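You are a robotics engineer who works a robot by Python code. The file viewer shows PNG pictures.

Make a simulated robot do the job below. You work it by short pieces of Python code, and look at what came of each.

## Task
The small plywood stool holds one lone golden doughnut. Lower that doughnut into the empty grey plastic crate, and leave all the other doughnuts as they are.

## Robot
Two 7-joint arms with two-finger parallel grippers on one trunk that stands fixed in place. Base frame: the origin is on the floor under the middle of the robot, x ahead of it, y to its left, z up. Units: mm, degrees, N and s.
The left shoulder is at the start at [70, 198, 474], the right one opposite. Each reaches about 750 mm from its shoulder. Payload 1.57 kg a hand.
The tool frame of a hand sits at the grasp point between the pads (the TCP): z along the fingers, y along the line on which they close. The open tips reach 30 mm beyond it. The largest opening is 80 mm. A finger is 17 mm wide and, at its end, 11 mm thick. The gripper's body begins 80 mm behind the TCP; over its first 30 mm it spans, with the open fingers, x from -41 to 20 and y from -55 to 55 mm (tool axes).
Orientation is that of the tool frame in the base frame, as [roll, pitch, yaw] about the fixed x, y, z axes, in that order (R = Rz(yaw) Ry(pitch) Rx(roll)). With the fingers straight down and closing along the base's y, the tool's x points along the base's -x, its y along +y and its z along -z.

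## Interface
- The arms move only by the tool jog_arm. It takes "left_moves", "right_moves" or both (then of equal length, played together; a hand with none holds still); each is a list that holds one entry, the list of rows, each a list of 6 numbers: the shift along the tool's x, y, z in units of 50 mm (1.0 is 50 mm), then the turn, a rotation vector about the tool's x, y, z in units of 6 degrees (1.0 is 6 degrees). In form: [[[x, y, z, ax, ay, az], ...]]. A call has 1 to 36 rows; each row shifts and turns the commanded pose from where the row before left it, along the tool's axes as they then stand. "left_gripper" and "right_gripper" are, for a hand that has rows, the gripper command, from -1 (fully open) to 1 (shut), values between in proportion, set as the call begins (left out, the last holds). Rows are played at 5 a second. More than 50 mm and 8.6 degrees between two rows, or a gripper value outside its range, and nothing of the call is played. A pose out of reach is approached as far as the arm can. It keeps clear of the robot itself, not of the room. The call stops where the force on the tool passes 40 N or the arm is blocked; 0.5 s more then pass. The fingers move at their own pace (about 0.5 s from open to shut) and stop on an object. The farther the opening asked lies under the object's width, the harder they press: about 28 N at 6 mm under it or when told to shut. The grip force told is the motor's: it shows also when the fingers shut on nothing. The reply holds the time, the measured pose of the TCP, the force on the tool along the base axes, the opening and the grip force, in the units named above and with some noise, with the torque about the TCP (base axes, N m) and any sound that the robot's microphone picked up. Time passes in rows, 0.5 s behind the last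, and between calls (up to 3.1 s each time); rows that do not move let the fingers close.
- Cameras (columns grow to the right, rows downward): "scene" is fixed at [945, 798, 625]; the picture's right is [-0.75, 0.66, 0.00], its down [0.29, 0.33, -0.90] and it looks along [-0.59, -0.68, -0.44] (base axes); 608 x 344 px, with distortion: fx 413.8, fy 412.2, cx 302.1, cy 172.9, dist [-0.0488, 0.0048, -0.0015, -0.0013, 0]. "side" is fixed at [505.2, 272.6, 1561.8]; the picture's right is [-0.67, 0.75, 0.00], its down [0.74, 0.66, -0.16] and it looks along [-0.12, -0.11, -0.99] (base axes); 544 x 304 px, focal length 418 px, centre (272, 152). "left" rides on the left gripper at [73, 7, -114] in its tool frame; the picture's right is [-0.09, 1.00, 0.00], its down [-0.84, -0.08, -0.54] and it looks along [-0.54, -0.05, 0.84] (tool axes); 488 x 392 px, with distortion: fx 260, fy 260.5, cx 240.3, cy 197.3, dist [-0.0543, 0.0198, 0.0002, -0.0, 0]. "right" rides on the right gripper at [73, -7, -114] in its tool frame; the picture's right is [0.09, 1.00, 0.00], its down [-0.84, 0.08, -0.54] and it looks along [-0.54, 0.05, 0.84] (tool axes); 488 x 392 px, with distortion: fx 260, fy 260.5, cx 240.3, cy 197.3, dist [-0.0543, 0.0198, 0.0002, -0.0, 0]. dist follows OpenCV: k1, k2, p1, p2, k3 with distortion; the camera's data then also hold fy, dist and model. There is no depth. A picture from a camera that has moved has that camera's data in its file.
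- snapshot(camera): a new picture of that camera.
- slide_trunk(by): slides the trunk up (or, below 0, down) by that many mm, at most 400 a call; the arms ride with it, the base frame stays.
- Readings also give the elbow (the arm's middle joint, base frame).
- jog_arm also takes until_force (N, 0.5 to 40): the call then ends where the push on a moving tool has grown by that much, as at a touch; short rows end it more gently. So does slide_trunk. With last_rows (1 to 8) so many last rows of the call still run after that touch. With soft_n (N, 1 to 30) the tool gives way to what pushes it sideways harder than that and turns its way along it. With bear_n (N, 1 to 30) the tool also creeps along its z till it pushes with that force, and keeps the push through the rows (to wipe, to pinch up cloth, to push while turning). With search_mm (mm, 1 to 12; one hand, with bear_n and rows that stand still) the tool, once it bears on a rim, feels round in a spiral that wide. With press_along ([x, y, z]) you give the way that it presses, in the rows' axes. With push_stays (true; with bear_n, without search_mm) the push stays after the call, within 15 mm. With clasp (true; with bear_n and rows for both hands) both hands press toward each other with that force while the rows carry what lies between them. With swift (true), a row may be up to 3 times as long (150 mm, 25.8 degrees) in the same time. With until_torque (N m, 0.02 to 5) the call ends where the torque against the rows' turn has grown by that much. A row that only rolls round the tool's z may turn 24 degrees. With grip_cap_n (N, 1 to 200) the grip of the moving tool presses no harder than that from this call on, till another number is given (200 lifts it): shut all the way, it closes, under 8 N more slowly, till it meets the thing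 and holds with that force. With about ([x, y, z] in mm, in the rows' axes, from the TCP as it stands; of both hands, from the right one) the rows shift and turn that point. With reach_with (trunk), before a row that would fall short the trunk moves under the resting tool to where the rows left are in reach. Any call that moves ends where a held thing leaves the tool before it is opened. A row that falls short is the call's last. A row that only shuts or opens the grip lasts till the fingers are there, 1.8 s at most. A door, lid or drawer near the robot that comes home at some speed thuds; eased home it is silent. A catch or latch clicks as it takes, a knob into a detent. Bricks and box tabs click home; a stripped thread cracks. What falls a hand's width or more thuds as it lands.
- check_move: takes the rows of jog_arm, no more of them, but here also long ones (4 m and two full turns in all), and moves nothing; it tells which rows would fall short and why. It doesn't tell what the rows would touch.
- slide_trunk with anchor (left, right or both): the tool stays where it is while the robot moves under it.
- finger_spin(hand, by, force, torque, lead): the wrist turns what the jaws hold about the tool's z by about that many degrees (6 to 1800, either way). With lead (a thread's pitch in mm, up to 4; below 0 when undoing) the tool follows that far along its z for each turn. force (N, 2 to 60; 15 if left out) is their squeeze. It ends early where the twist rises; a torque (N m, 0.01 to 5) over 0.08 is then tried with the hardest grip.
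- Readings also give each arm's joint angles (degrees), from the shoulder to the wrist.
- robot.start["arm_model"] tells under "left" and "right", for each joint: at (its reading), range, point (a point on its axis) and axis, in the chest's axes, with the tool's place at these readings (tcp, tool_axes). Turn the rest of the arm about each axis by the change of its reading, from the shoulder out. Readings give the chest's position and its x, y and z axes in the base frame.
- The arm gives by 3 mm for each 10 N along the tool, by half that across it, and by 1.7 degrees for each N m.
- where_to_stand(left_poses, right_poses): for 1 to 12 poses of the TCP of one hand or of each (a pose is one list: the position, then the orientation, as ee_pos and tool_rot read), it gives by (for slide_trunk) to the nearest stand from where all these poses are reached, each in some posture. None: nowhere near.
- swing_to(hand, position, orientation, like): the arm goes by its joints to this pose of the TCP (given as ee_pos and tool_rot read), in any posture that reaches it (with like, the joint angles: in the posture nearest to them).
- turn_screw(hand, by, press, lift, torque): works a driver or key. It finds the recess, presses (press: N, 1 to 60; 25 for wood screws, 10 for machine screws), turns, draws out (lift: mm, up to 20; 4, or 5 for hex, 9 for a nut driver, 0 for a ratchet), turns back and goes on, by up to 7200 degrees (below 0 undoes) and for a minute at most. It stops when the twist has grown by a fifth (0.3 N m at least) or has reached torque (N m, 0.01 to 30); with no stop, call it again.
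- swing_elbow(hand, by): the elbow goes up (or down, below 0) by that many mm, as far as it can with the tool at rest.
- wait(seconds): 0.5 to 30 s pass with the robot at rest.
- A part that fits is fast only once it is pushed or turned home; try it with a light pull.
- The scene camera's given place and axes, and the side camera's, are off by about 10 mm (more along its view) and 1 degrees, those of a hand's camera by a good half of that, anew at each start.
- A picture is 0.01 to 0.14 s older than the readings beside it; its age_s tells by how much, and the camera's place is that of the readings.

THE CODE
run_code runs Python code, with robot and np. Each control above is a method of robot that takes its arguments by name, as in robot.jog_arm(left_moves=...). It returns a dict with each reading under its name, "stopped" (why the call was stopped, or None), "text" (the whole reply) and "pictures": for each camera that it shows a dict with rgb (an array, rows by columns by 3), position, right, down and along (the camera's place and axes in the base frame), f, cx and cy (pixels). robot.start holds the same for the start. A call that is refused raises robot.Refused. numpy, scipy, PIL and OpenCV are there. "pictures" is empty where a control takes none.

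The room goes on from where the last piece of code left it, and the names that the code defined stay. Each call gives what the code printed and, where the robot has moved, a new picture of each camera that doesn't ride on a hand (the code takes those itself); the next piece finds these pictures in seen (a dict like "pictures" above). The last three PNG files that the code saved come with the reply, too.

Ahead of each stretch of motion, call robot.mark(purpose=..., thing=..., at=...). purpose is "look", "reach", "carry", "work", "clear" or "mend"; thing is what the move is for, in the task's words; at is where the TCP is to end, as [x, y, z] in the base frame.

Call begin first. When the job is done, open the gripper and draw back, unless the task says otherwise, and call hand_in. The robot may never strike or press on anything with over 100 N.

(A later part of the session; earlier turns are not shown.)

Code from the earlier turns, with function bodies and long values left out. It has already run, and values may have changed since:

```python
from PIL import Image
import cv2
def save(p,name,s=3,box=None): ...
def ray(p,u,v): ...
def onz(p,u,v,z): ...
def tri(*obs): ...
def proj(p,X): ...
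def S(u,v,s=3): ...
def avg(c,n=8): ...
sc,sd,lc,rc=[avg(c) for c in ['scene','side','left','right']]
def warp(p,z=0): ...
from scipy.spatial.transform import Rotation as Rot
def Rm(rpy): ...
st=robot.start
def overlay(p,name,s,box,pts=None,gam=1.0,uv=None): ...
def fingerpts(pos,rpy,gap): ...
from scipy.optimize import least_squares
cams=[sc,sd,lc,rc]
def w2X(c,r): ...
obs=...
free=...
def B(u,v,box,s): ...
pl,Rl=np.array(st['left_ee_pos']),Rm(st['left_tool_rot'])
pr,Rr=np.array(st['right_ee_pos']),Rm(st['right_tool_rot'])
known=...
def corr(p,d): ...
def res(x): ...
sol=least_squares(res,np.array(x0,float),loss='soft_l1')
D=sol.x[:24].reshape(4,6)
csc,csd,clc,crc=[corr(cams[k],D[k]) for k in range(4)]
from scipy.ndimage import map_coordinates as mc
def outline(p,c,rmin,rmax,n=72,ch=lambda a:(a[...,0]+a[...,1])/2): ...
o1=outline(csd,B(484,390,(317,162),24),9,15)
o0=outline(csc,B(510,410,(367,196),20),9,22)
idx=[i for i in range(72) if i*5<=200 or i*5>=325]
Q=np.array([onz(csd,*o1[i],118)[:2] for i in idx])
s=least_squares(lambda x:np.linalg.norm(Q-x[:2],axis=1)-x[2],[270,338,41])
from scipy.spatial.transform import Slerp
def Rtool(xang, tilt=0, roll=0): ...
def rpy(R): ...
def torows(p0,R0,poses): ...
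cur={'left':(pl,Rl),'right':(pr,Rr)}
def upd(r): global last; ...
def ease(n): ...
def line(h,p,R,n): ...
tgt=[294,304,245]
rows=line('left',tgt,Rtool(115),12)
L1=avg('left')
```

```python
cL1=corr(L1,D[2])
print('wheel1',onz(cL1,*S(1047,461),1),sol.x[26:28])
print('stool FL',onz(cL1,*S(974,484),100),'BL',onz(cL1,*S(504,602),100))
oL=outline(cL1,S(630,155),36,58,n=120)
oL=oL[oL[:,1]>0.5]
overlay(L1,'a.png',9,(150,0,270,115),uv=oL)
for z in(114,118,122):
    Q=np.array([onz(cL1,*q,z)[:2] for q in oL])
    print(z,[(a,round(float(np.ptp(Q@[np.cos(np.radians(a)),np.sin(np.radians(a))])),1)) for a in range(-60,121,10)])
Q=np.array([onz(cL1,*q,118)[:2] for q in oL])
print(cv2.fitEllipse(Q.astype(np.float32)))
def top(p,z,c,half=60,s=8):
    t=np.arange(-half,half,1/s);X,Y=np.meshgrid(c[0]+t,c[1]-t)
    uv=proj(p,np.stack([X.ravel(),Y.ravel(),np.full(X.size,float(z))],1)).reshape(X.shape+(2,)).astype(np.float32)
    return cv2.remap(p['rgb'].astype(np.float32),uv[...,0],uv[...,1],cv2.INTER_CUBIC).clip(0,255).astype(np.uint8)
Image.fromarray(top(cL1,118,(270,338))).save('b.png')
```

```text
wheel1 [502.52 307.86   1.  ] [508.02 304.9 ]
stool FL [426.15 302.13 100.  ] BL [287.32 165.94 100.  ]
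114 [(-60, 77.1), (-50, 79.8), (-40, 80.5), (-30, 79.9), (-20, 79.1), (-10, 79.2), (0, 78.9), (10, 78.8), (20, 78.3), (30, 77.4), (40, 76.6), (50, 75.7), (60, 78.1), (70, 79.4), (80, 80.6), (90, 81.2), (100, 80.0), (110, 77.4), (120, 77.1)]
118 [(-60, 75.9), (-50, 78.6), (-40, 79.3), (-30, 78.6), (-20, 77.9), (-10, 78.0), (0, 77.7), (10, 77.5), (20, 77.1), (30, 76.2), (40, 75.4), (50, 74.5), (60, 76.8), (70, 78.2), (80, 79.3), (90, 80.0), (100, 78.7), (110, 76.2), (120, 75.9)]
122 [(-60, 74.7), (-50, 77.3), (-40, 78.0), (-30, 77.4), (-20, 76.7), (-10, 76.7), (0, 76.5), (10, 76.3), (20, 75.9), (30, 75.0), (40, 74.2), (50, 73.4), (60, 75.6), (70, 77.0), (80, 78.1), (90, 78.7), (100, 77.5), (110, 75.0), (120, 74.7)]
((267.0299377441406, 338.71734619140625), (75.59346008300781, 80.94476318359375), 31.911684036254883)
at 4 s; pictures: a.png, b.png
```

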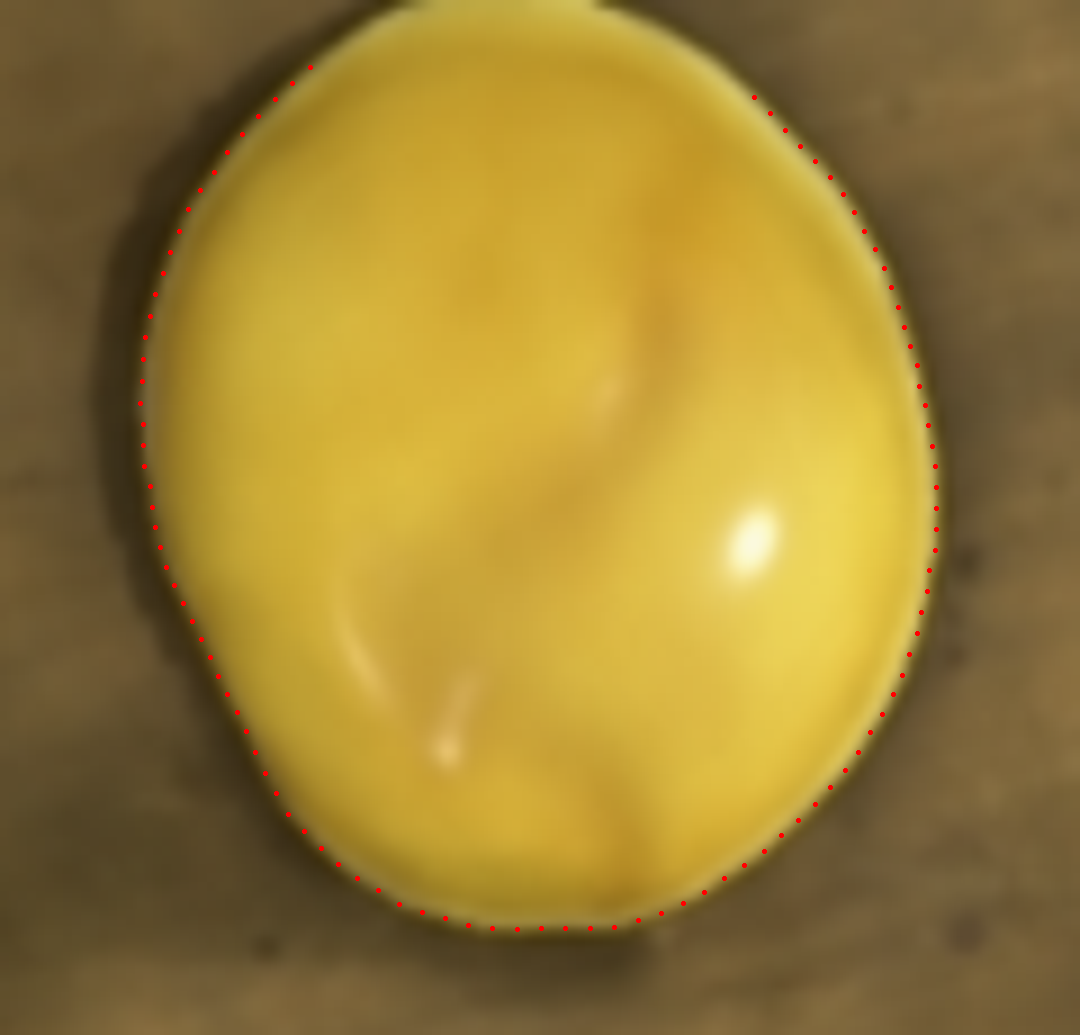

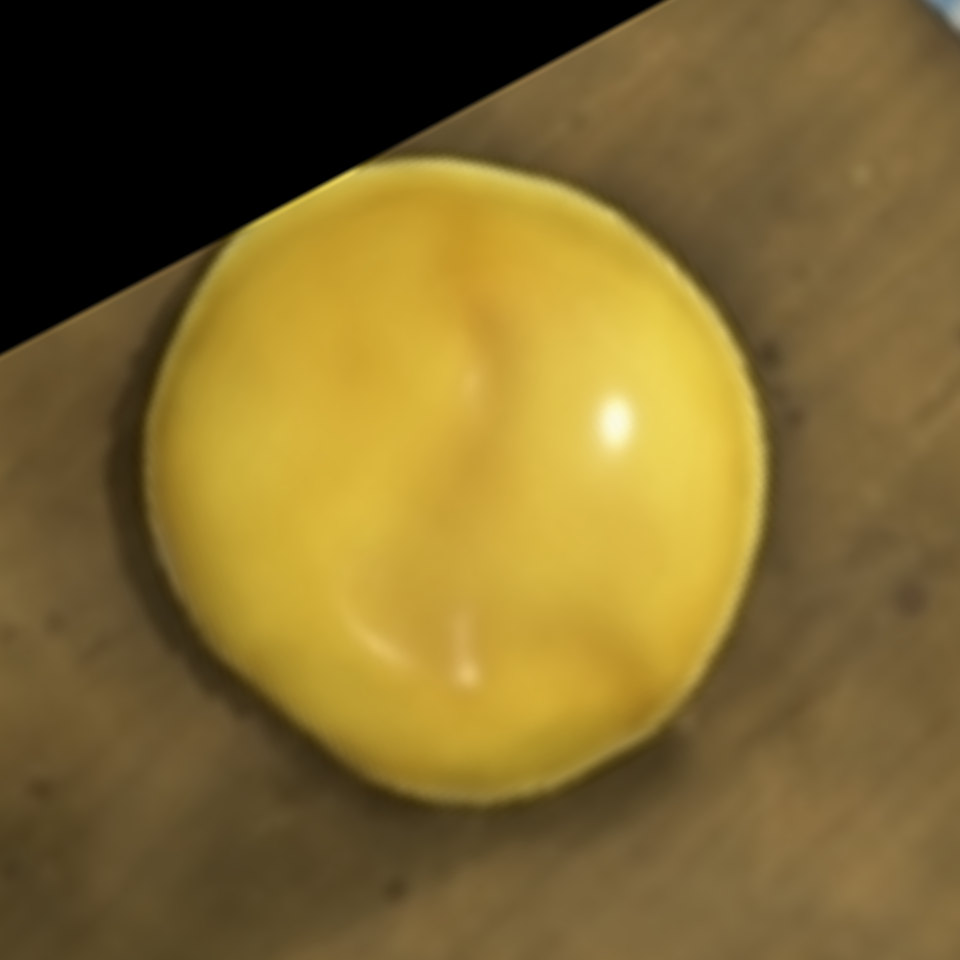

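```python
CC=np.array([539,-162.]);ca=np.radians(37.5);U=np.array([np.cos(ca),np.sin(ca)]);V=np.array([-np.sin(ca),np.cos(ca)])
def uv(p): d=np.array(p)[...,:2]-CC;return np.stack([d@U,d@V],-1)
print('rim inner',[uv(onz(csd,*S(*q),146)).round() for q in[(402,560),(622,578),(652,281),(425,370),(640,430),(510,569)]])
print('rim outer',[uv(onz(csd,*S(*q),146)).round() for q in[(410,400),(654,430),(510,586),(640,265)]])
print('floor',[uv(onz(crc,*S(*q,2),7)).round() for q in[(148,170),(386,440)]])
dc=np.array([268,338,119.])
for t,xa,(u,v) in[(20,-40,(0,25)),(20,-30,(-30,20)),(25,-40,(0,10)),(25,-40,(-40,10)),(25,-30,(-40,10)),(20,-40,(-50,20)),(25,-20,(-30,10))]:
    Rg=Rtool(140,t);Rp=Rtool(xa,t);g_=dc-Rg[:,2]*18;pp=np.r_[CC+u*U+v*V,27]-Rp[:,2]*18
    poses=[(g_-Rg[:,2]*45,Rg),(g_,Rg),(g_+[20,-10,60],Rg),([400,220,230],Rtool(80,t)),([470,50,230],Rtool(20,t)),([pp[0],pp[1],215],Rp),(pp,Rp)]
    r=robot.check_move(left_moves=[torows(*cur['left'],poses)],right_moves=[torows(*cur['right'],[([450,-400,400],Rtool(160))]*7)])
    print(t,xa,u,v,pp.round(),round(np.linalg.norm(pp-210*Rp[:,2]-[70,198,474])),r['text'])
save(L1,'a.png',5,(130,0,420,220))
sc=avg('scene');sd=avg('side')
save(sd,'b.png',8,(110,70,250,215))
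```

```text
rim inner [array([ 172., -127.]), array([174., 123.]), array([-172.,  125.]), array([ -48., -127.]), array([  4., 128.]), array([173.,  -4.])]
rim outer [array([ -12., -140.]), array([  3., 144.]), array([192.,  -2.]), array([-190.,  109.])]
floor [array([-177., -124.]), array([ 167., -127.])]
20 -40 0 25 [ 519. -138.   44.] 542 left hand would fall short: row 5, 6, 7 (row 5: joint 1, 2 at its end (1 is at the shoulder); short by 71.0 mm and 23.0 degrees; another posture of the arm reaches the last pose; with reach_with the robot looks for a place from which the rows are in reach)
20 -30 -30 20 [ 498. -161.   44.] 541 left hand would fall short: row 5, 6, 7 (row 5: joint 1, 2 at its end (1 is at the shoulder); short by 71.0 mm and 23.0 degrees; no clear posture reaches the last pose from here; it does with the tool turned by [-7.0, -13.0, 0.0] degrees about the base axes; with reach_with the robot looks for a place from which the rows are in reach)
25 -40 0 10 [ 527. -149.   43.] 542 left hand would fall short: row 5, 6, 7 (row 5: joint 1, 2 at its end (1 is at the shoulder); short by 89.0 mm and 29.0 degrees; another posture of the arm reaches the last pose; with reach_with the robot looks for a place from which the rows are in reach)
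25 -40 -40 10 [ 495. -174.   43.] 533 left hand would fall short: row 5, 6, 7 (row 5: joint 1, 2 at its end (1 is at the shoulder); short by 89.0 mm and 29.0 degrees; another posture of the arm reaches the last pose; with reach_with the robot looks for a place from which the rows are in reach)
25 -30 -40 10 [ 495. -175.   43.] 535 left hand would fall short: row 5, 6, 7 (row 5: joint 1, 2 at its end (1 is at the shoulder); short by 89.0 mm and 29.0 degrees; another posture of the arm reaches the last pose; with reach_with the robot looks for a place from which the rows are in reach)
20 -40 -50 20 [ 482. -173.   44.] 536 left hand would fall short: row 5, 6, 7 (row 5: joint 1, 2 at its end (1 is at the shoulder); short by 71.0 mm and 23.0 degrees; another posture of the arm reaches the last pose; with reach_with the robot looks for a place from which the rows are in reach)
25 -20 -30 10 [ 502. -170.   43.] 541 left hand would fall short: row 5, 6, 7 (row 5: joint 1, 2 at its end (1 is at the shoulder); short by 89.0 mm and 29.0 degrees; no clear posture reaches the last pose from here; it does with the tool turned by [-25.0, -13.0, -9.0] degrees about the base axes; with reach_with the robot looks for a place from which the rows are in reach)
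at 4 s; pictures: scene, side, a.png, b.png
```

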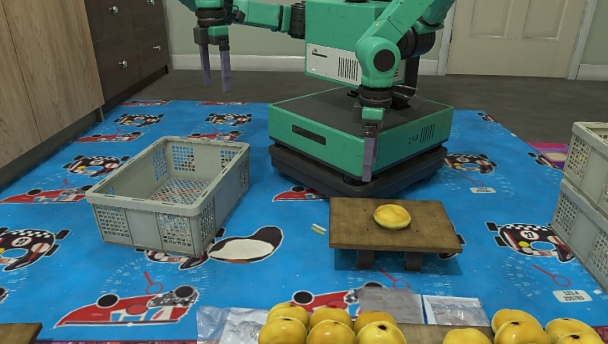

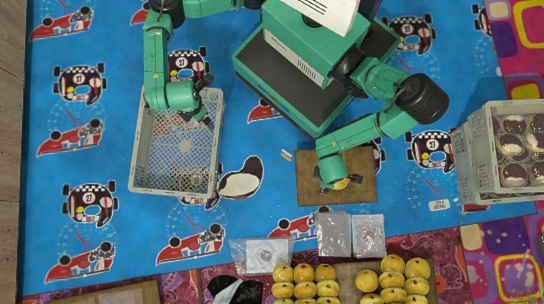

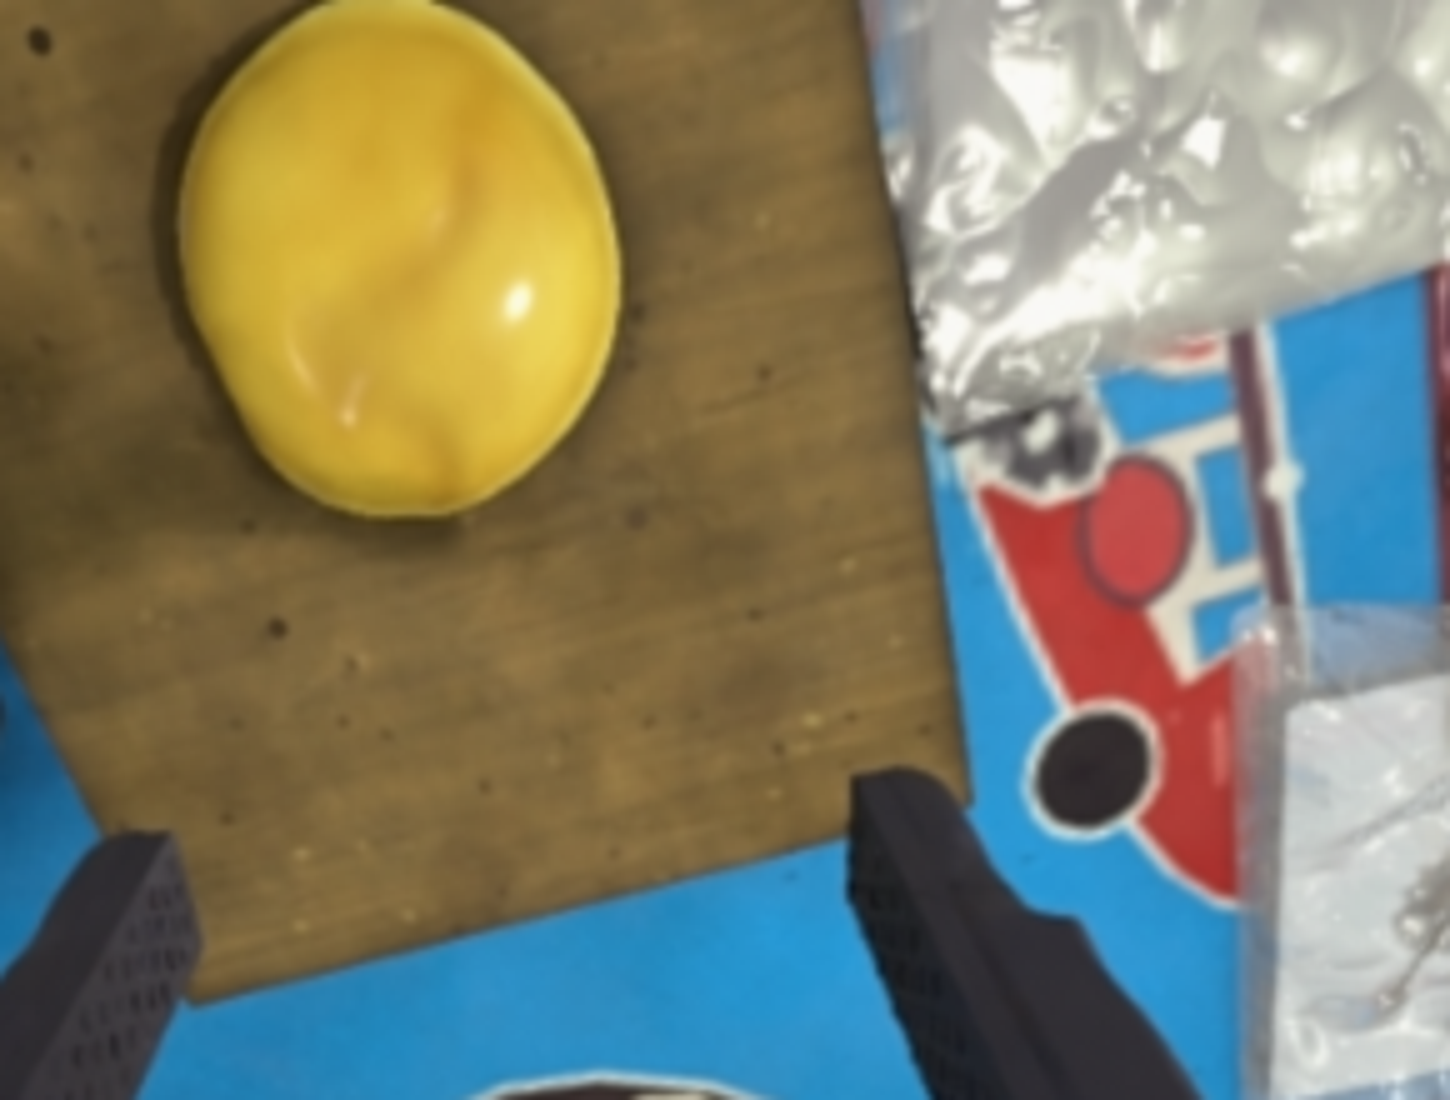

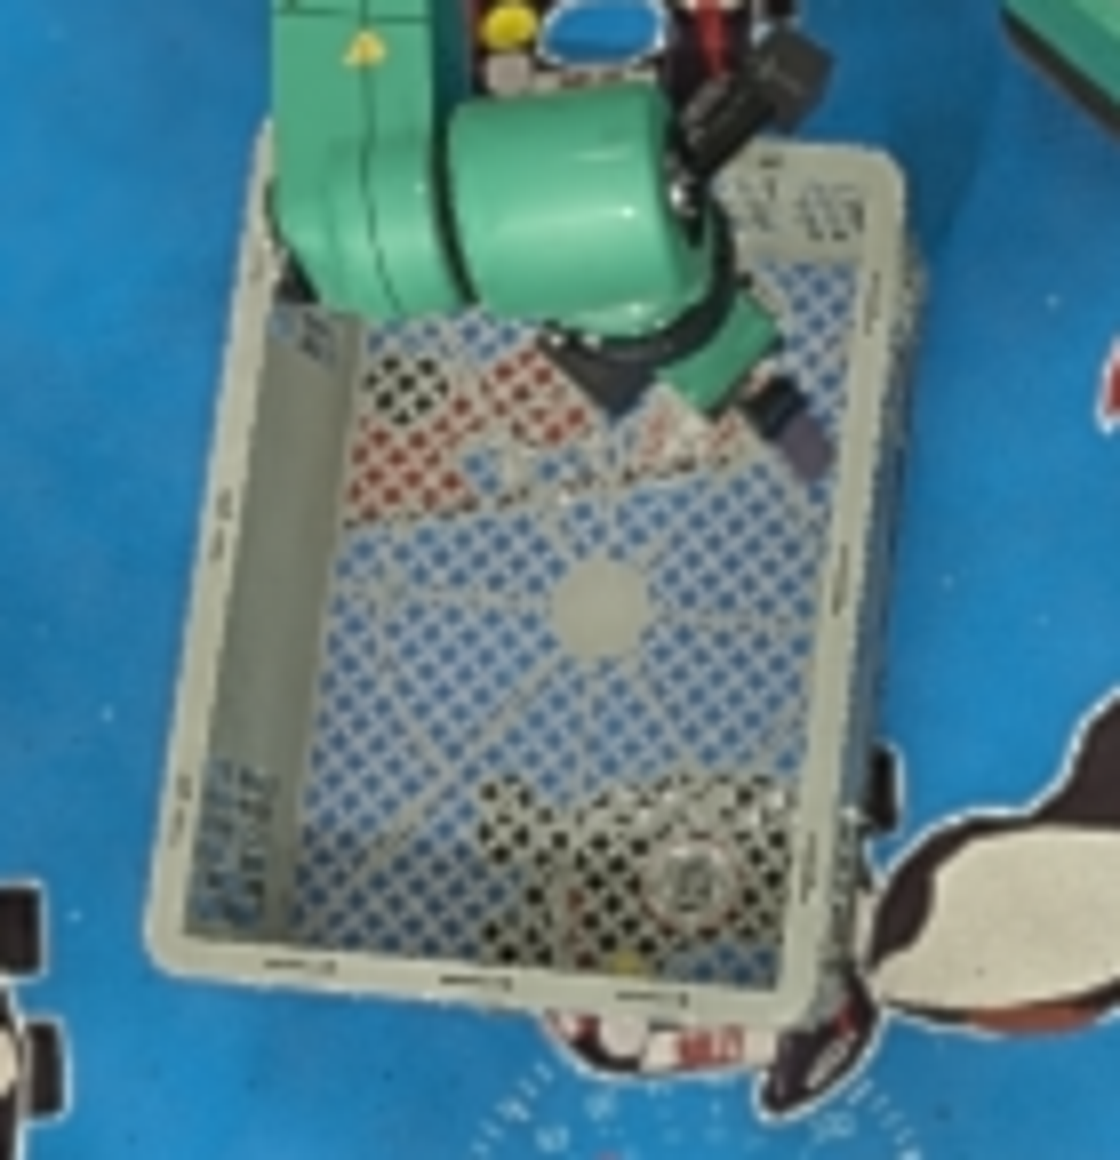

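```python
AM=st['arm_model']
def fk(q,h='left',cz=474.6):
    m=AM[h];R=np.eye(3);t=np.zeros(3);pts=[];axs=[]
    for i in range(7):
        p=np.array(m['point'][i]);a=np.array(m['axis'][i]);a=a/np.linalg.norm(a)
        pts.append(R@p+t);axs.append(R@a)
        Ri=cv2.Rodrigues(a*np.radians(q[i]-m['at'][i]))[0]
        t=R@(p-Ri@p)+t;R=R@Ri
    o=np.array([1,0,cz])
    return R@np.array(m['tcp'])+t+o,R@np.array(m['tool_axes']).T,np.array(pts)+o,np.array(axs)
q0=np.array(last['left_joint angles']);p,R,pts,axs=fk(q0);print(p,rpy(R),pts)
lo,hi=np.array(AM['left']['range']).T
def ik(p,R,q,ez=None,cz=474.6):
    def f(x):
        P_,R_,pts,_=fk(x,cz=cz)
        r=list(P_-p)+list(cv2.Rodrigues(R.T@R_)[0].ravel()*200)+list((x-q)*.005)
        if ez is not None:r.append((pts[3][2]-ez)*.1)
        return r
    s=least_squares(f,np.clip(q,lo+.1,hi-.1),bounds=(lo,hi));return s.x,np.linalg.norm(s.fun[:6]),fk(s.x,cz=cz)[2][3]
Rg=Rtool(140,20);g_=dc-Rg[:,2]*18
for name,p,R in[('pre',g_-Rg[:,2]*60,Rg),('grasp',g_,Rg),('place',np.array([519,-138,44]),Rtool(-40,20))]:
    for seed in([-20,130,0,130,120,-40,-20],[90,50,90,120,90,-80,0],[50,0,30,40,90,-30,-100]):
        for ez in(650,550,470,400,330):
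            q,e,el=ik(p,R,np.array(seed,float),ez)
            if e<1.5:print(name,ez,q.round(),round(e,1),el.round())
```

```text
[315.12 300.24 265.04] [np.float64(179.90928166904874), np.float64(0.12427685510542558), np.float64(123.60269007177071)] [[ 69.7  133.3  475.1 ]
 [ 69.66 198.1  475.19]
 [ 71.82 239.25 537.81]
 [103.93 339.6  680.12]
 [176.76 320.12 621.75]
 [314.64 300.46 475.04]
 [314.73 300.37 420.04]]
pre 650 [-30. 147.  -2. 138. 110. -47.   9.] 0.1 [199. 335. 642.]
pre 550 [-30. 113.   5. 138.  90. -77.  15.] 0.0 [144. 426. 550.]
pre 470 [-66.  95.  46. 138.  81. -95.  13.] 0.0 [115. 445. 474.]
pre 400 [-66.  95.  46. 138.  81. -95.  13.] 0.6 [114. 446. 474.]
pre 330 [-66.  94.  46. 138.  80. -95.  13.] 1.2 [113. 446. 473.]
pre 650 [136. -18. 147. 134.  37.  30.  86.] 0.3 [254. 136. 634.]
pre 550 [134. -23. 145. 135.  46.  32.  80.] 0.8 [256. 115. 622.]
pre 550 [ 126.   83. -147.  138.   82.  -93.   14.] 1.0 [119. 444. 483.]
pre 470 [  99.   86. -119.  138.   80.  -96.   13.] 0.0 [113. 446. 468.]
pre 400 [  -2.   74.  -15.  138.   71. -110.   10.] 0.0 [ 94. 437. 400.]
pre 330 [  -5.   69.  -11.  137.   67. -115.    8.] 0.7 [ 89. 429. 378.]
grasp 650 [-42. 147.  -6. 135.  96. -38.  18.] 0.4 [230. 337. 611.]
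grasp 550 [-40. 119.  -0. 135.  82. -63.  18.] 0.0 [170. 416. 550.]
grasp 470 [-65.  96.  31. 135.  71. -84.  13.] 0.0 [116. 445. 470.]
grasp 400 [-66.  95.  32. 135.  71. -84.  13.] 0.7 [114. 445. 469.]
grasp 330 [-66.  95.  32. 135.  71. -84.  13.] 1.4 [112. 446. 468.]
grasp 550 [119. -23. 147. 135.  73.  27.  61.] 0.3 [286. 114. 571.]
grasp 470 [119. -23. 147. 135.  73.  27.  61.] 1.3 [287. 114. 570.]
grasp 550 [ 113.   84. -147.  135.   71.  -84.   14.] 0.8 [117. 445. 470.]
grasp 470 [ 112.   84. -147.  135.   71.  -84.   13.] 0.0 [115. 445. 469.]
grasp 400 [ -13.   75.  -17.  134.   61. -100.    7.] 0.0 [ 80. 438. 400.]
grasp 330 [ -17.   56.   -8.  133.   48. -114.   -2.] 0.0 [ 55. 403. 330.]
place 400 [  74.  -23. -137.   41.  101.  -35. -149.] 0.2 [278.  83. 395.]
place 330 [  49.  -22.  -71.   30.   36.  -54. -164.] 0.2 [243.  80. 337.]
at 4 s; pictures: none, as the robot has not moved
```

```python
def box(x,y,z,n=5): return np.array(np.meshgrid(np.linspace(*x,n),np.linspace(*y,n),np.linspace(*z,2*n))).reshape(3,-1).T
def cyl(r,z): return np.array([[r*np.cos(a),r*np.sin(a),zz] for a in np.linspace(0,6.283,24) for zz in np.linspace(*z,8)])
HP=np.vstack([box((-9,9),(-56,56),(-80,0)),box((-9,9),(-51,51),(0,30)),box((-20,20),(-58,58),(-122,-80)),box((-41,0),(-25,25),(-122,-80)),cyl(38,(-185,-122)),cyl(55,(-250,-175)),box((60,102),(-12,26),(-148,-104))])
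def clear(p,R):
    X=p+HP@R.T;w=np.abs(uv(X));s=np.maximum(w[:,0]-182,w[:,1]-134)
    return np.hypot(np.maximum(np.abs(s)-10,0),np.maximum(X[:,2]-147,0)).min()
out=[]
for xa in(-45,-30,-15,0):
  for t in(12,20,28):
    for u in(-20,30,70):
      for v in(15,30,45):
        Rp=Rtool(xa,t);pp=np.r_[CC+u*U+v*V,26]-Rp[:,2]*18
        c=clear(pp,Rp)
        if c<8 or np.linalg.norm(pp-210*Rp[:,2]-[70,198,426])>552: continue
        r=robot.where_to_stand(left_poses=[[float(a) for a in list(pp)+rpy(Rp)]])
        if r['by'] is not None: print(xa,t,u,v,round(c),round(np.linalg.norm(pp-210*Rp[:,2]-[70,198,474])),r['text'])
```

```text
at 4 s; pictures: scene, side
```

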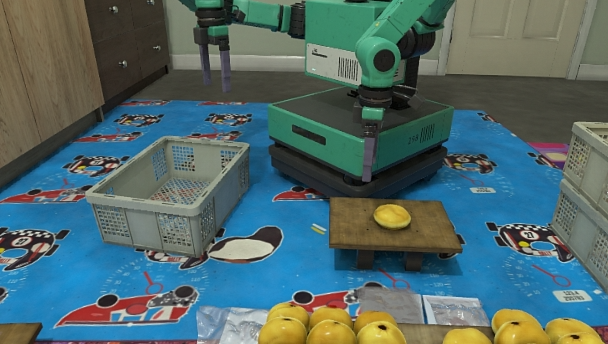

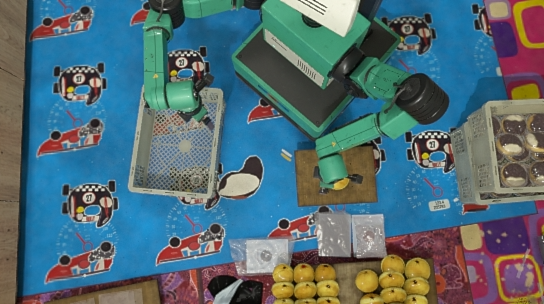

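```python
RR=([450,-400,400],Rtool(160))
def chk(poses):
    return robot.check_move(left_moves=[torows(*cur['left'],poses)],right_moves=[torows(*cur['right'],[RR]*len(poses))])['text']
pre=[([300,400,200],Rtool(90,-20)),([290,338,250],Rtool(90,-20)),([450,150,260],Rtool(115,-20))]
for xa,t,u,v in[(-40,20,0,25),(-40,20,30,35),(-40,28,30,20),(-40,28,70,20),(-20,28,70,20),(-20,35,70,10),(0,35,100,20),(-40,12,0,50)]:
    Rp=Rtool(xa,t);pp=np.r_[CC+u*U+v*V,26]-Rp[:,2]*18
    r=robot.where_to_stand(left_poses=[[float(a) for a in list(pp)+rpy(Rp)]])
    print(xa,t,u,v,'clear',round(clear(pp,Rp)),(pp-210*Rp[:,2]).round(),round(np.linalg.norm(pp-210*Rp[:,2]-[70,198,474])),r['text'],repr(r['by']))
    print('   ',chk(pre+[([500,50,240],Rtool(40,10)),(pp+[0,0,170],Rp),(pp,Rp)]))
for q4 in(2,10,20,30,40):
    pts=fk([50,0,0,q4,0,0,0])[2];print(q4,np.linalg.norm(pts[5]-pts[1]))
```

```text
-40 20 0 25 clear 9 [464. -92. 240.] 542 by: None None
    left hand would fall short: row 4, 5, 6 (row 4: joint 1, 2 at its end (1 is at the shoulder); short by 45.0 mm and 32.0 degrees; another posture of the arm reaches the last pose; with reach_with the robot looks for a place from which the rows are in reach)
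-40 20 30 35 clear 0 [482. -66. 240.] 542 by: None None
    left hand would fall short: row 4, 5, 6 (row 4: joint 1, 2 at its end (1 is at the shoulder); short by 45.0 mm and 32.0 degrees; another posture of the arm reaches the last pose; with reach_with the robot looks for a place from which the rows are in reach)
-40 28 30 20 clear 0 [469. -59. 227.] 535 by: None None
    left hand would fall short: row 4, 5, 6 (row 4: joint 1, 2 at its end (1 is at the shoulder); short by 45.0 mm and 32.0 degrees; another posture of the arm reaches the last pose; with reach_with the robot looks for a place from which the rows are in reach)
-40 28 70 20 clear 0 [500. -35. 227.] 548 by: None None
    left hand would fall short: row 4, 5, 6 (row 4: joint 1, 2 at its end (1 is at the shoulder); short by 45.0 mm and 32.0 degrees; another posture of the arm reaches the last pose; with reach_with the robot looks for a place from which the rows are in reach)
-20 28 70 20 clear 3 [482. -67. 227.] 548 by: None None
    left hand would fall short: row 4, 5, 6 (row 4: joint 1, 2 at its end (1 is at the shoulder); short by 45.0 mm and 32.0 degrees; no clear posture reaches the last pose from here; with reach_with the robot looks for a place from which the rows are in reach)
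-20 35 70 10 clear 0 [466. -67. 213.] 543 by: None None
    left hand would fall short: row 4, 5, 6 (row 4: joint 1, 2 at its end (1 is at the shoulder); short by 45.0 mm and 32.0 degrees; another posture of the arm reaches the last pose; with reach_with the robot looks for a place from which the rows are in reach)
0 35 100 20 clear 0 [475. -85. 213.] 559 by: None None
    left hand would fall short: row 4, 5, 6 (row 4: joint 1, 2 at its end (1 is at the shoulder); short by 45.0 mm and 32.0 degrees; no clear posture reaches the last pose from here; with reach_with the robot looks for a place from which the rows are in reach)
-40 12 0 50 clear 3 [472. -92. 249.] 544 by: None None
    left hand would fall short: row 4, 5, 6 (row 4: joint 1, 2 at its end (1 is at the shoulder); short by 45.0 mm and 32.0 degrees; another posture of the arm reaches the last pose; with reach_with the robot looks for a place from which the rows are in reach)
2 538.9446557475121
10 540.8676196657912
20 539.6233616704193
30 534.3365729591197
40 525.0494274675004
at 4 s; pictures: scene, side
```

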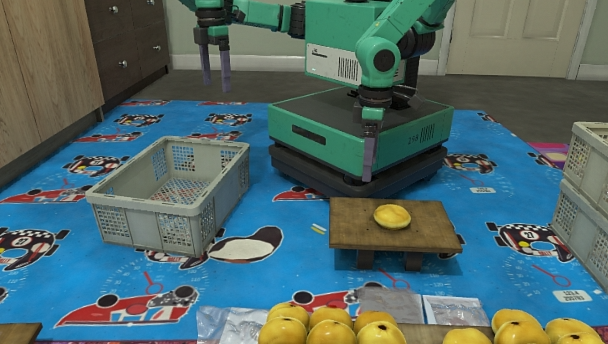

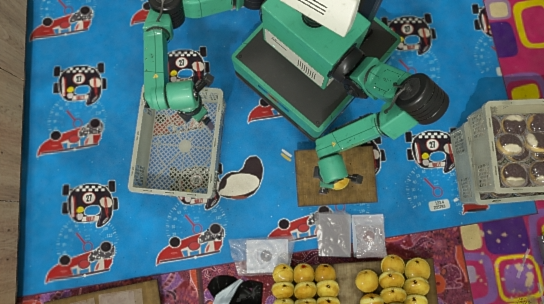

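```python
from scipy.optimize import minimize
HP=np.vstack([box((-9,9),(-56,56),(-80,0),3),box((-9,9),(-51,51),(0,30),3),box((-11,11),(-57,57),(-100,-75),3),box((-17,20),(-43,43),(-122,-80),3),box((-41,0),(-16,16),(-122,-80),4),cyl(36,(-190,-122)),box((60,102),(-12,26),(-148,-104),4)])
def clear(p,R):
    X=p+HP@R.T;w=np.abs(uv(X));s=np.maximum(w[:,0]-172,w[:,1]-125)
    a=-s;b=X[:,2]-147
    return np.where((a>0)&(b>0),np.hypot(a,b),np.maximum(a,b)).min()
def best(cz,seed,m=3,q4min=25):
    def cost(q):
        p,R,pts,_=fk(q,cz=cz);return -clear(p,R)
    def eq(q):
        p,R,pts,_=fk(q,cz=cz);return [(p+18*R[:,2])[2]-26,R[2,1]*100]
    b=list(zip(lo+m,hi-m));b[3]=(q4min,140)
    s=minimize(cost,seed,bounds=b,constraints=[{'type':'eq','fun':eq},{'type':'ineq','fun':lambda q:fk(q,cz=cz)[2][3][2]-330}],method='SLSQP',options={'maxiter':200})
    p,R,pts,_=fk(s.x,cz=cz)
    print(cz,'clear',round(-s.fun),'q',s.x.round(),'uv',uv(p+18*R[:,2]).round(),'xa',round(np.degrees(np.arctan2(R[1,0],R[0,0]))),'tilt',round(np.degrees(np.arcsin(R[2,0]))),'elbow',pts[3].round(),np.round(eq(s.x),1))
for cz in(474,430):
    for seed in([74,-20,-137,41,101,-35,-149],[49,-20,-71,30,36,-54,-164],[49,-20,-71,30,36,-54,-80],[49,-20,-71,30,36,-54,16],[49,-20,-71,30,36,-54,100]):
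        best(cz,np.array(seed,float))
```

```text
474 clear 27 q [  58.  -20. -104.   42.   61.  -45. -158.] uv [-69.   6.] xa -53 tilt 23 elbow [257.  87. 349.] [-0.  0.]
474 clear 27 q [  57.  -20. -105.   41.   60.  -42. -156.] uv [-70.  -2.] xa -53 tilt 26 elbow [256.  87. 347.] [ 0. -0.]
474 clear 27 q [  58.  -20. -104.   42.   61.  -45. -158.] uv [-69.   6.] xa -52 tilt 23 elbow [257.  87. 349.] [0. 0.]
474 clear 4 q [ 49. -20. -78.  43.  46. -82.  11.] uv [-58. 107.] xa 128 tilt 3 elbow [244.  87. 331.] [0. 0.]
474 clear 5 q [  68.  -20. -115.   49.   87.  -68.   22.] uv [-75. 107.] xa 128 tilt 4 elbow [276.  89. 381.] [-0. -0.]
430 clear 42 q [  65.  -20. -104.   44.   68.  -49. -159.] uv [-58. -10.] xa -53 tilt 23 elbow [272.  87. 330.] [ 0. -0.]
430 clear 42 q [  65.  -20. -104.   44.   68.  -49. -159.] uv [-58. -10.] xa -53 tilt 23 elbow [272.  87. 330.] [-0.  0.]
430 clear 7 q [ 64. -20. -94.  46.  84. -66. -54.] uv [-127.   46.] xa 62 tilt -19 elbow [271.  87. 330.] [-0. -0.]
430 clear 8 q [ 64. -20. -94.  45.  71. -84.  15.] uv [-55. 106.] xa 127 tilt 8 elbow [271.  87. 330.] [-0. -0.]
430 clear 39 q [ 64. -20. -99.  41.  79. -48. 169.] uv [-78. -10.] xa -74 tilt 25 elbow [271.  87. 330.] [ 0. -0.]
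at 4 s; pictures: none, as the robot has not moved
```

```python
Rg=Rtool(140,20);dc=np.array([268,339,119.]);g_=dc-Rg[:,2]*18;ppre=g_-Rg[:,2]*55
for ez in(400,420,440):
    qp,e,el=ik(ppre,Rg,np.array([-2,74,-15,138,71,-110,10.]),ez);print(qp,e,el)
    for s in np.linspace(0,1,9):
        p,R,pts,_=fk(q0+(qp-q0)*s);print('  ',p.round(),(p+30*R[:,2]).round(),'wrist',pts[5].round(),'cam',(p+R@[85,7,-125]).round(),'elbow',pts[3].round())
print('stack',tri((csc,*S(1722,368)),(csd,*S(1460,305))))
```

```text
[  -3.58   74.38  -14.26  137.31   69.71 -109.61    9.39] 0.0005721281281851015 [ 92.16 436.9  399.94]
   [315. 300. 265.] [315. 300. 235.] wrist [315. 300. 475.] cam [274. 375. 390.] elbow [104. 340. 680.]
   [306. 302. 254.] [304. 302. 224.] wrist [320. 302. 464.] cam [273. 377. 382.] elbow [104. 370. 655.]
   [299. 306. 244.] [296. 306. 214.] wrist [325. 302. 452.] cam [274. 378. 374.] elbow [103. 397. 626.]
   [295. 310. 234.] [290. 311. 204.] wrist [330. 302. 441.] cam [274. 379. 367.] elbow [102. 418. 592.]
   [293. 315. 224.] [287. 317. 194.] wrist [334. 299. 429.] cam [274. 378. 360.] elbow [101. 434. 556.]
   [292. 319. 214.] [286. 322. 184.] wrist [337. 296. 417.] cam [273. 375. 353.] elbow [ 99. 444. 518.]
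   [291. 322. 204.] [285. 326. 175.] wrist [339. 291. 406.] cam [271. 370. 346.] elbow [ 97. 448. 478.]
   [290. 323. 195.] [283. 329. 167.] wrist [341. 285. 395.] cam [268. 363. 340.] elbow [ 95. 446. 439.]
   [287. 323. 188.] [279. 330. 159.] wrist [342. 277. 385.] cam [263. 352. 334.] elbow [ 92. 437. 400.]
[   1.43   79.26  -20.26  137.48   72.66 -105.36   10.71] 7.428351382683922e-05 [ 97.29 441.78 419.98]
   [315. 300. 265.] [315. 300. 235.] wrist [315. 300. 475.] cam [274. 375. 390.] elbow [104. 340. 680.]
   [306. 305. 256.] [304. 305. 226.] wrist [319. 305. 465.] cam [271. 379. 383.] elbow [102. 369. 657.]
   [299. 310. 246.] [295. 311. 216.] wrist [323. 307. 455.] cam [270. 381. 376.] elbow [100. 394. 630.]
   [294. 315. 236.] [289. 317. 206.] wrist [327. 308. 443.] cam [269. 383. 369.] elbow [ 98. 415. 599.]
   [291. 320. 225.] [285. 322. 196.] wrist [331. 306. 431.] cam [268. 382. 362.] elbow [ 97. 431. 566.]
   [289. 324. 215.] [282. 327. 186.] wrist [334. 302. 419.] cam [267. 379. 354.] elbow [ 96. 442. 530.]
   [288. 326. 205.] [281. 330. 176.] wrist [337. 296. 407.] cam [266. 373. 347.] elbow [ 96. 447. 494.]
   [287. 325. 195.] [280. 331. 167.] wrist [340. 288. 395.] cam [265. 364. 340.] elbow [ 96. 447. 457.]
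   [287. 323. 188.] [279. 330. 159.] wrist [342. 277. 385.] cam [263. 352. 334.] elbow [ 97. 442. 420.]
[  15.1    83.78  -34.93  137.62   75.38 -101.1    11.79] 0.003107464550219478 [102.94 444.75 439.87]
   [315. 300. 265.] [315. 300. 235.] wrist [315. 300. 475.] cam [274. 375. 390.] elbow [104. 340. 680.]
   [306. 311. 259.] [305. 311. 229.] wrist [316. 311. 468.] cam [267. 383. 386.] elbow [ 96. 368. 659.]
   [298. 320. 250.] [295. 320. 220.] wrist [318. 318. 459.] cam [262. 389. 380.] elbow [ 90. 392. 634.]
   [291. 327. 240.] [287. 328. 210.] wrist [321. 322. 447.] cam [259. 393. 372.] elbow [ 86. 413. 605.]
   [286. 332. 228.] [280. 334. 199.] wrist [324. 322. 434.] cam [256. 393. 364.] elbow [ 84. 429. 574.]
   [283. 335. 217.] [276. 337. 187.] wrist [328. 317. 421.] cam [256. 389. 355.] elbow [ 85. 440. 541.]
   [282. 334. 205.] [275. 338. 176.] wrist [332. 308. 408.] cam [257. 381. 347.] elbow [ 88. 447. 507.]
   [283. 330. 195.] [276. 335. 167.] wrist [337. 295. 395.] cam [260. 369. 340.] elbow [ 94. 448. 473.]
   [287. 323. 188.] [279. 330. 159.] wrist [342. 277. 385.] cam [263. 352. 334.] elbow [103. 445. 440.]
stack (array([-192. ,  523.9,  285.7]), [np.float64(0.4), np.float64(0.4)])
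at 4 s; pictures: none, as the robot has not moved
```

```python
qp,e,el=ik(ppre,Rg,np.array([-2,74,-15,138,71,-110,10.]),408)
fl_=lambda a:[float(x) for x in a]
robot.mark(purpose='reach',thing='lone golden doughnut on the stool',at=fl_(ppre))
upd(robot.swing_to(hand='left',position=fl_(ppre),orientation=fl_(rpy(Rg)),like=fl_(qp)))
L2=avg('left');T2=cur['left'];save(L2,'c.png',3)
```

```text
time: 5.8
left_ee_pos: [286.0, 323.5, 188.9]
left_tool_rot: [180.0, -19.9, 140.0]
left_ft_force: [0.8, 0.3, -0.2]
left_moment: [0.0, 0.03, 0.0]
left_finger_gap: 79.7
left_finger_force: 0.0
left_joint angles: [-1.9, 78.4, -15.9, 138.1, 72.5, -106.6, 10.5]
left_elbow: [93.2, 440.8, 415.3]
right_ee_pos: [440.7, -91.1, 383.1]
right_tool_rot: [-179.8, -0.1, 180.0]
right_ft_force: [0.3, 0.8, 0.0]
right_moment: [-0.01, -0.03, -0.01]
right_finger_gap: 79.8
right_finger_force: 0.0
right_joint angles: [99.9, 35.3, -80.9, 83.6, -83.4, 105.5, -130.1]
right_elbow: [286.6, -319.1, 513.3]
trunk travel left (down, up): [-48.0, 892.0]
chest position: [0.9, -0.3, 472.2]
chest axes: [[1.0, 0.0, -0.0022], [0.0, 1.0, -0.0006], [0.0022, 0.0006, 1.0]]
at 6 s; pictures: scene, side, c.png
```

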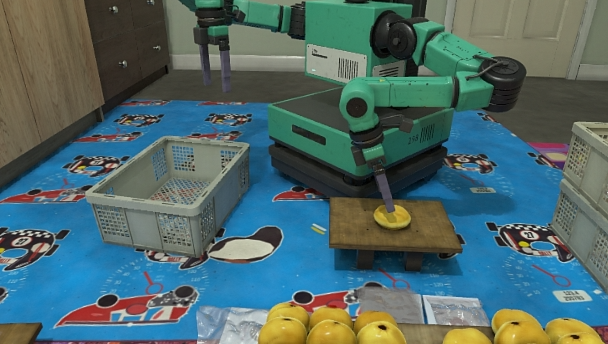

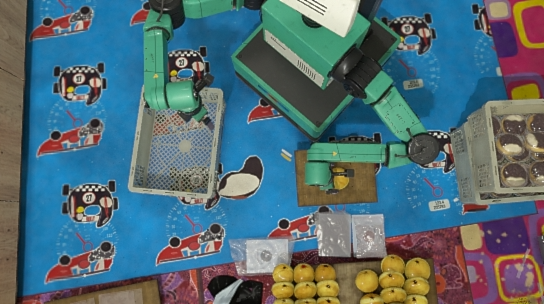

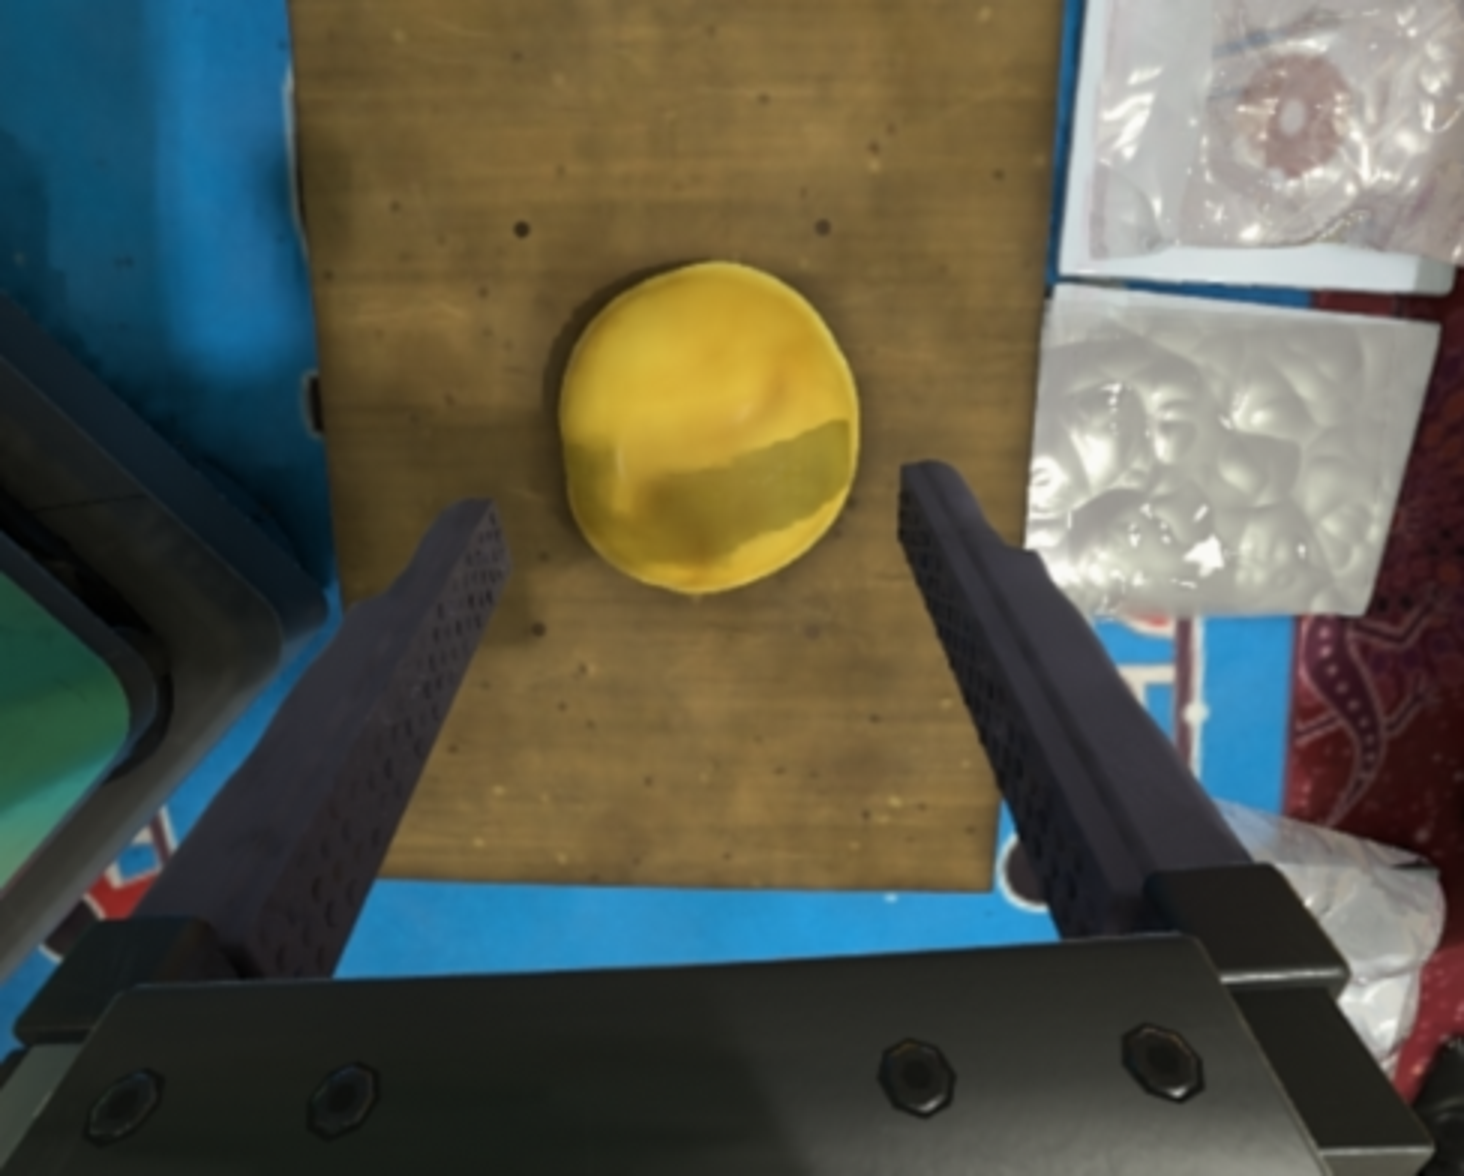

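```python
cams2=cams+[L1,L2];ci=[0,1,2,3,2,2]
import copy
obs2=copy.deepcopy(obs);free2=copy.deepcopy(free)
del obs2[11]
obs2[0][4]=S(1047,461)
obs2.append({4:S(1159,287),5:S(1196,714),2:S(633,212,2)})
free2[1].update({4:S(974,484),5:S(993,891)});free2[2][4]=S(504,603)
free2[3].update({4:S(772,310),5:S(814,631)});free2[4][5]=S(823,228)
free2+=[{0:B(730,259,(320,180),8),4:S(413,24),5:S(521,229)},{0:B(360,243,(320,180),8),4:S(556,377),5:S(538,630)},
 {4:S(843,367),5:S(875,718)},{4:S(570,512),5:S(498,791)},{4:S(877,432),5:S(894,802)},{4:S(681,471),5:S(648,779)}]
def res2(x):
    C=[corr(cams2[k],x[6*ci[k]:6*ci[k]+6]) for k in range(6)];r=[]
    for j,k in enumerate((2,3,4,5)):
        e=x[-24:][6*j:6*j+6];C[k]=corr(C[k],e);r+=list(e/np.array([1,1,1,.15,.15,.15]))
    for k in range(4):
        s=np.array([7,7,12,.7,.7,.7]) if k<2 else np.array([4,4,8,.5,.5,.5])
        r+=list(x[6*k:6*k+6]/s)
    zf,zs=x[24:26];r.append((zf-2)/2);i=26
    for L,z in((obs2,zf),(free2,zs)):
        for o in L:
            X=np.array([x[i],x[i+1],z]);i+=2
            for k in o: r+=list((proj(C[k],X)[0]-o[k])/.5)
    for k,X,u_ in known: r+=list((proj(corr(cams2[k],x[6*k:6*k+6]),X)[0]-u_)/.7)
    return np.array(r)
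x0=list(sol.x[:26])
for o in obs2: k=list(o)[0];x0+=list(onz(corr(cams2[k],D[ci[k]]),*o[k],0)[:2])
for o in free2: k=list(o)[0];x0+=list(onz(corr(cams2[k],D[ci[k]]),*o[k],100)[:2])
sol2=least_squares(res2,np.array(x0+[0]*24,float),loss='soft_l1')
D2=sol2.x[:24].reshape(4,6);print(D2,sol2.x[24:26],sol2.x[-24:].reshape(4,6));print(sol2.fun.round(1))
cL2=corr(L2,D2[2]);cL1=corr(L1,D2[2]);csc=corr(cams[0],D2[0]);csd=corr(cams[1],D2[1])
o2=outline(cL2,S(709,428),44,60,n=120)
overlay(L2,'a.png',8,(160,70,320,215),uv=o2)
p2,R2=T2
for z in(114,118,122,126):
    Q=np.array([onz(cL2,*q,z) for q in o2]);Qt=(Q-p2)@R2
    print(z,'centre',Q.mean(0),'tool y',Qt[:,1].min().round(1),Qt[:,1].max().round(1),'at',Qt[Qt[:,1].argmin()],Qt[Qt[:,1].argmax()],'centre tool',Qt.mean(0))
    print('   ',[(a,round(float(np.ptp(Q[:,:2]@[np.cos(np.radians(a)),np.sin(np.radians(a))])),1)) for a in(40,44,48,50,52,54,58,125,132)])
print('rim ends scene',onz(csc,*B(135,378,(367,196),20),120),onz(csc,*B(880,445,(367,196),20),120))
Image.fromarray(top(cL2,120,(270,338))).save('b.png')
```

```text
[[-2.49 -0.41  4.43 -0.86  0.31 -0.38]
 [ 2.02 -0.03  3.96 -0.53 -0.74  0.11]
 [ 2.86 -0.66  5.14  0.59  0.28 -0.07]
 [ 4.25 -3.24 15.94 -0.01  0.68 -0.16]] [-0.64 98.18] [[-0.09 -0.44 -0.49  0.11 -0.03 -0.04]
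 [ 0.3  -0.27 -0.43  0.01  0.05 -0.01]
 [ 0.61  0.26 -0.61 -0.03  0.12  0.05]
 [-0.23  1.25 -0.05 -0.05 -0.05  0.01]]
[-0.1 -0.4 -0.5  0.7 -0.2 -0.2  0.3 -0.3 -0.4  0.1  0.3 -0.   0.6  0.3 -0.6 -0.2  0.8  0.3 -0.2  1.3 -0.  -0.4 -0.3  0.1 -0.4 -0.1  0.4 -1.2  0.4
 -0.5  0.3 -0.   0.3 -0.8 -1.1  0.2  0.7 -0.2  0.6  1.2  0.6 -0.1  1.1 -0.8  2.  -0.   1.4 -0.3 -1.3  0.1  0.3 -0.1  0.5  0.9 -0.2  0.4  0.1 -0.7
  1.6 -0.2  0.   0.2  0.1  0.2  0.1 -0.2 -0.1 -0.2  0.   0.2  0.  -0.   0.1 -0.1  0.1  0.1 -0.  -0.  -0.3 -0.3  0.3 -0.2  0.3  0.4 -0.2 -0.1  0.1
 -0.2 -0.   0.1  0.   0.  -0.2  0.2 -0.1 -0.4  0.1 -0.2  0.3  0.4 -0.4 -0.2  0.1  0.2 -0.3  0.1  0.2 -0.2  0.1  0.1  0.  -0.1  0.2  0.  -0.3  0.1
  0.   0.7 -1.2 -2.7  0.6  0.1 -0.3 -0.2  0.2 -1.7  1.9  0.4 -2.2 -0.4  0.3  0.3 -0.1 -0.1  0.4  0.2  0.1 -0.2  0.   0.9  0.1 -0.2 -0.7 -1.6 -0.1
 -0.6  0.2  1.5 -0.1  0.8 -0.  -0.3  0.   0.5 -0.9 -0.4  0.8  0.5 -1.3 -0.2 -0.5  0.4 -0.   0.5  0.4  0.8 -0.5  0.3 -0.  -0.3  0.3 -0.8  0.8  0.1
 -0.2 -0.  -0.2 -0.6  0.  -0.3 -0.1  0.2  0.   0.2  0.4 -0.2  0.2  0.1 -0.  -0.   0.3  0.1 -0.2  0.3  0.2 -0.2 -0.2 -0.1  0.1  0.1 -0.  -0.7 -0.5
  0.3  0.6  0.6 -0.2  0.8  0.5 -0.7 -0.6 -0.6  0.   0.4 -0.4  0.1  0.8  0.2 -0.7 -1.4  0.4  0.1 -0.2 -0.4 -0.2  0.6 -0.7  0.  -0.3]
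114 centre [267.01 340.98 114.  ] tool y -36.5 39.3 at [-12.67 -36.49  75.07] [ 1.93 39.3  80.36] centre tool [-1.25  1.18 79.2 ]
    [(40, 76.5), (44, 76.2), (48, 75.7), (50, 75.8), (52, 76.3), (54, 76.7), (58, 77.6), (125, 83.0), (132, 82.8)]
118 centre [267.1  341.14 118.  ] tool y -35.6 38.7 at [-11.05 -35.56  71.4 ] [ 3.26 38.72 76.58] centre tool [ 0.14  1.36 75.45]
    [(40, 75.0), (44, 74.6), (48, 74.1), (50, 74.3), (52, 74.8), (54, 75.2), (58, 76.0), (125, 81.3), (132, 81.2)]
122 centre [267.18 341.3  122.  ] tool y -34.6 38.1 at [ -9.42 -34.63  67.74] [ 4.6  38.14 72.81] centre tool [ 1.54  1.54 71.71]
    [(40, 73.5), (44, 73.1), (48, 72.6), (50, 72.8), (52, 73.2), (54, 73.6), (58, 74.5), (125, 79.7), (132, 79.5)]
126 centre [267.27 341.46 126.  ] tool y -33.7 37.6 at [ -7.8  -33.7   64.07] [ 5.93 37.56 69.04] centre tool [ 2.93  1.72 67.96]
    [(40, 71.9), (44, 71.6), (48, 71.1), (50, 71.3), (52, 71.7), (54, 72.1), (58, 72.9), (125, 78.0), (132, 77.9)]
rim ends scene [299.65 310.81 120.  ] [247.18 374.72 120.  ]
at 6 s; pictures: a.png, b.png
```

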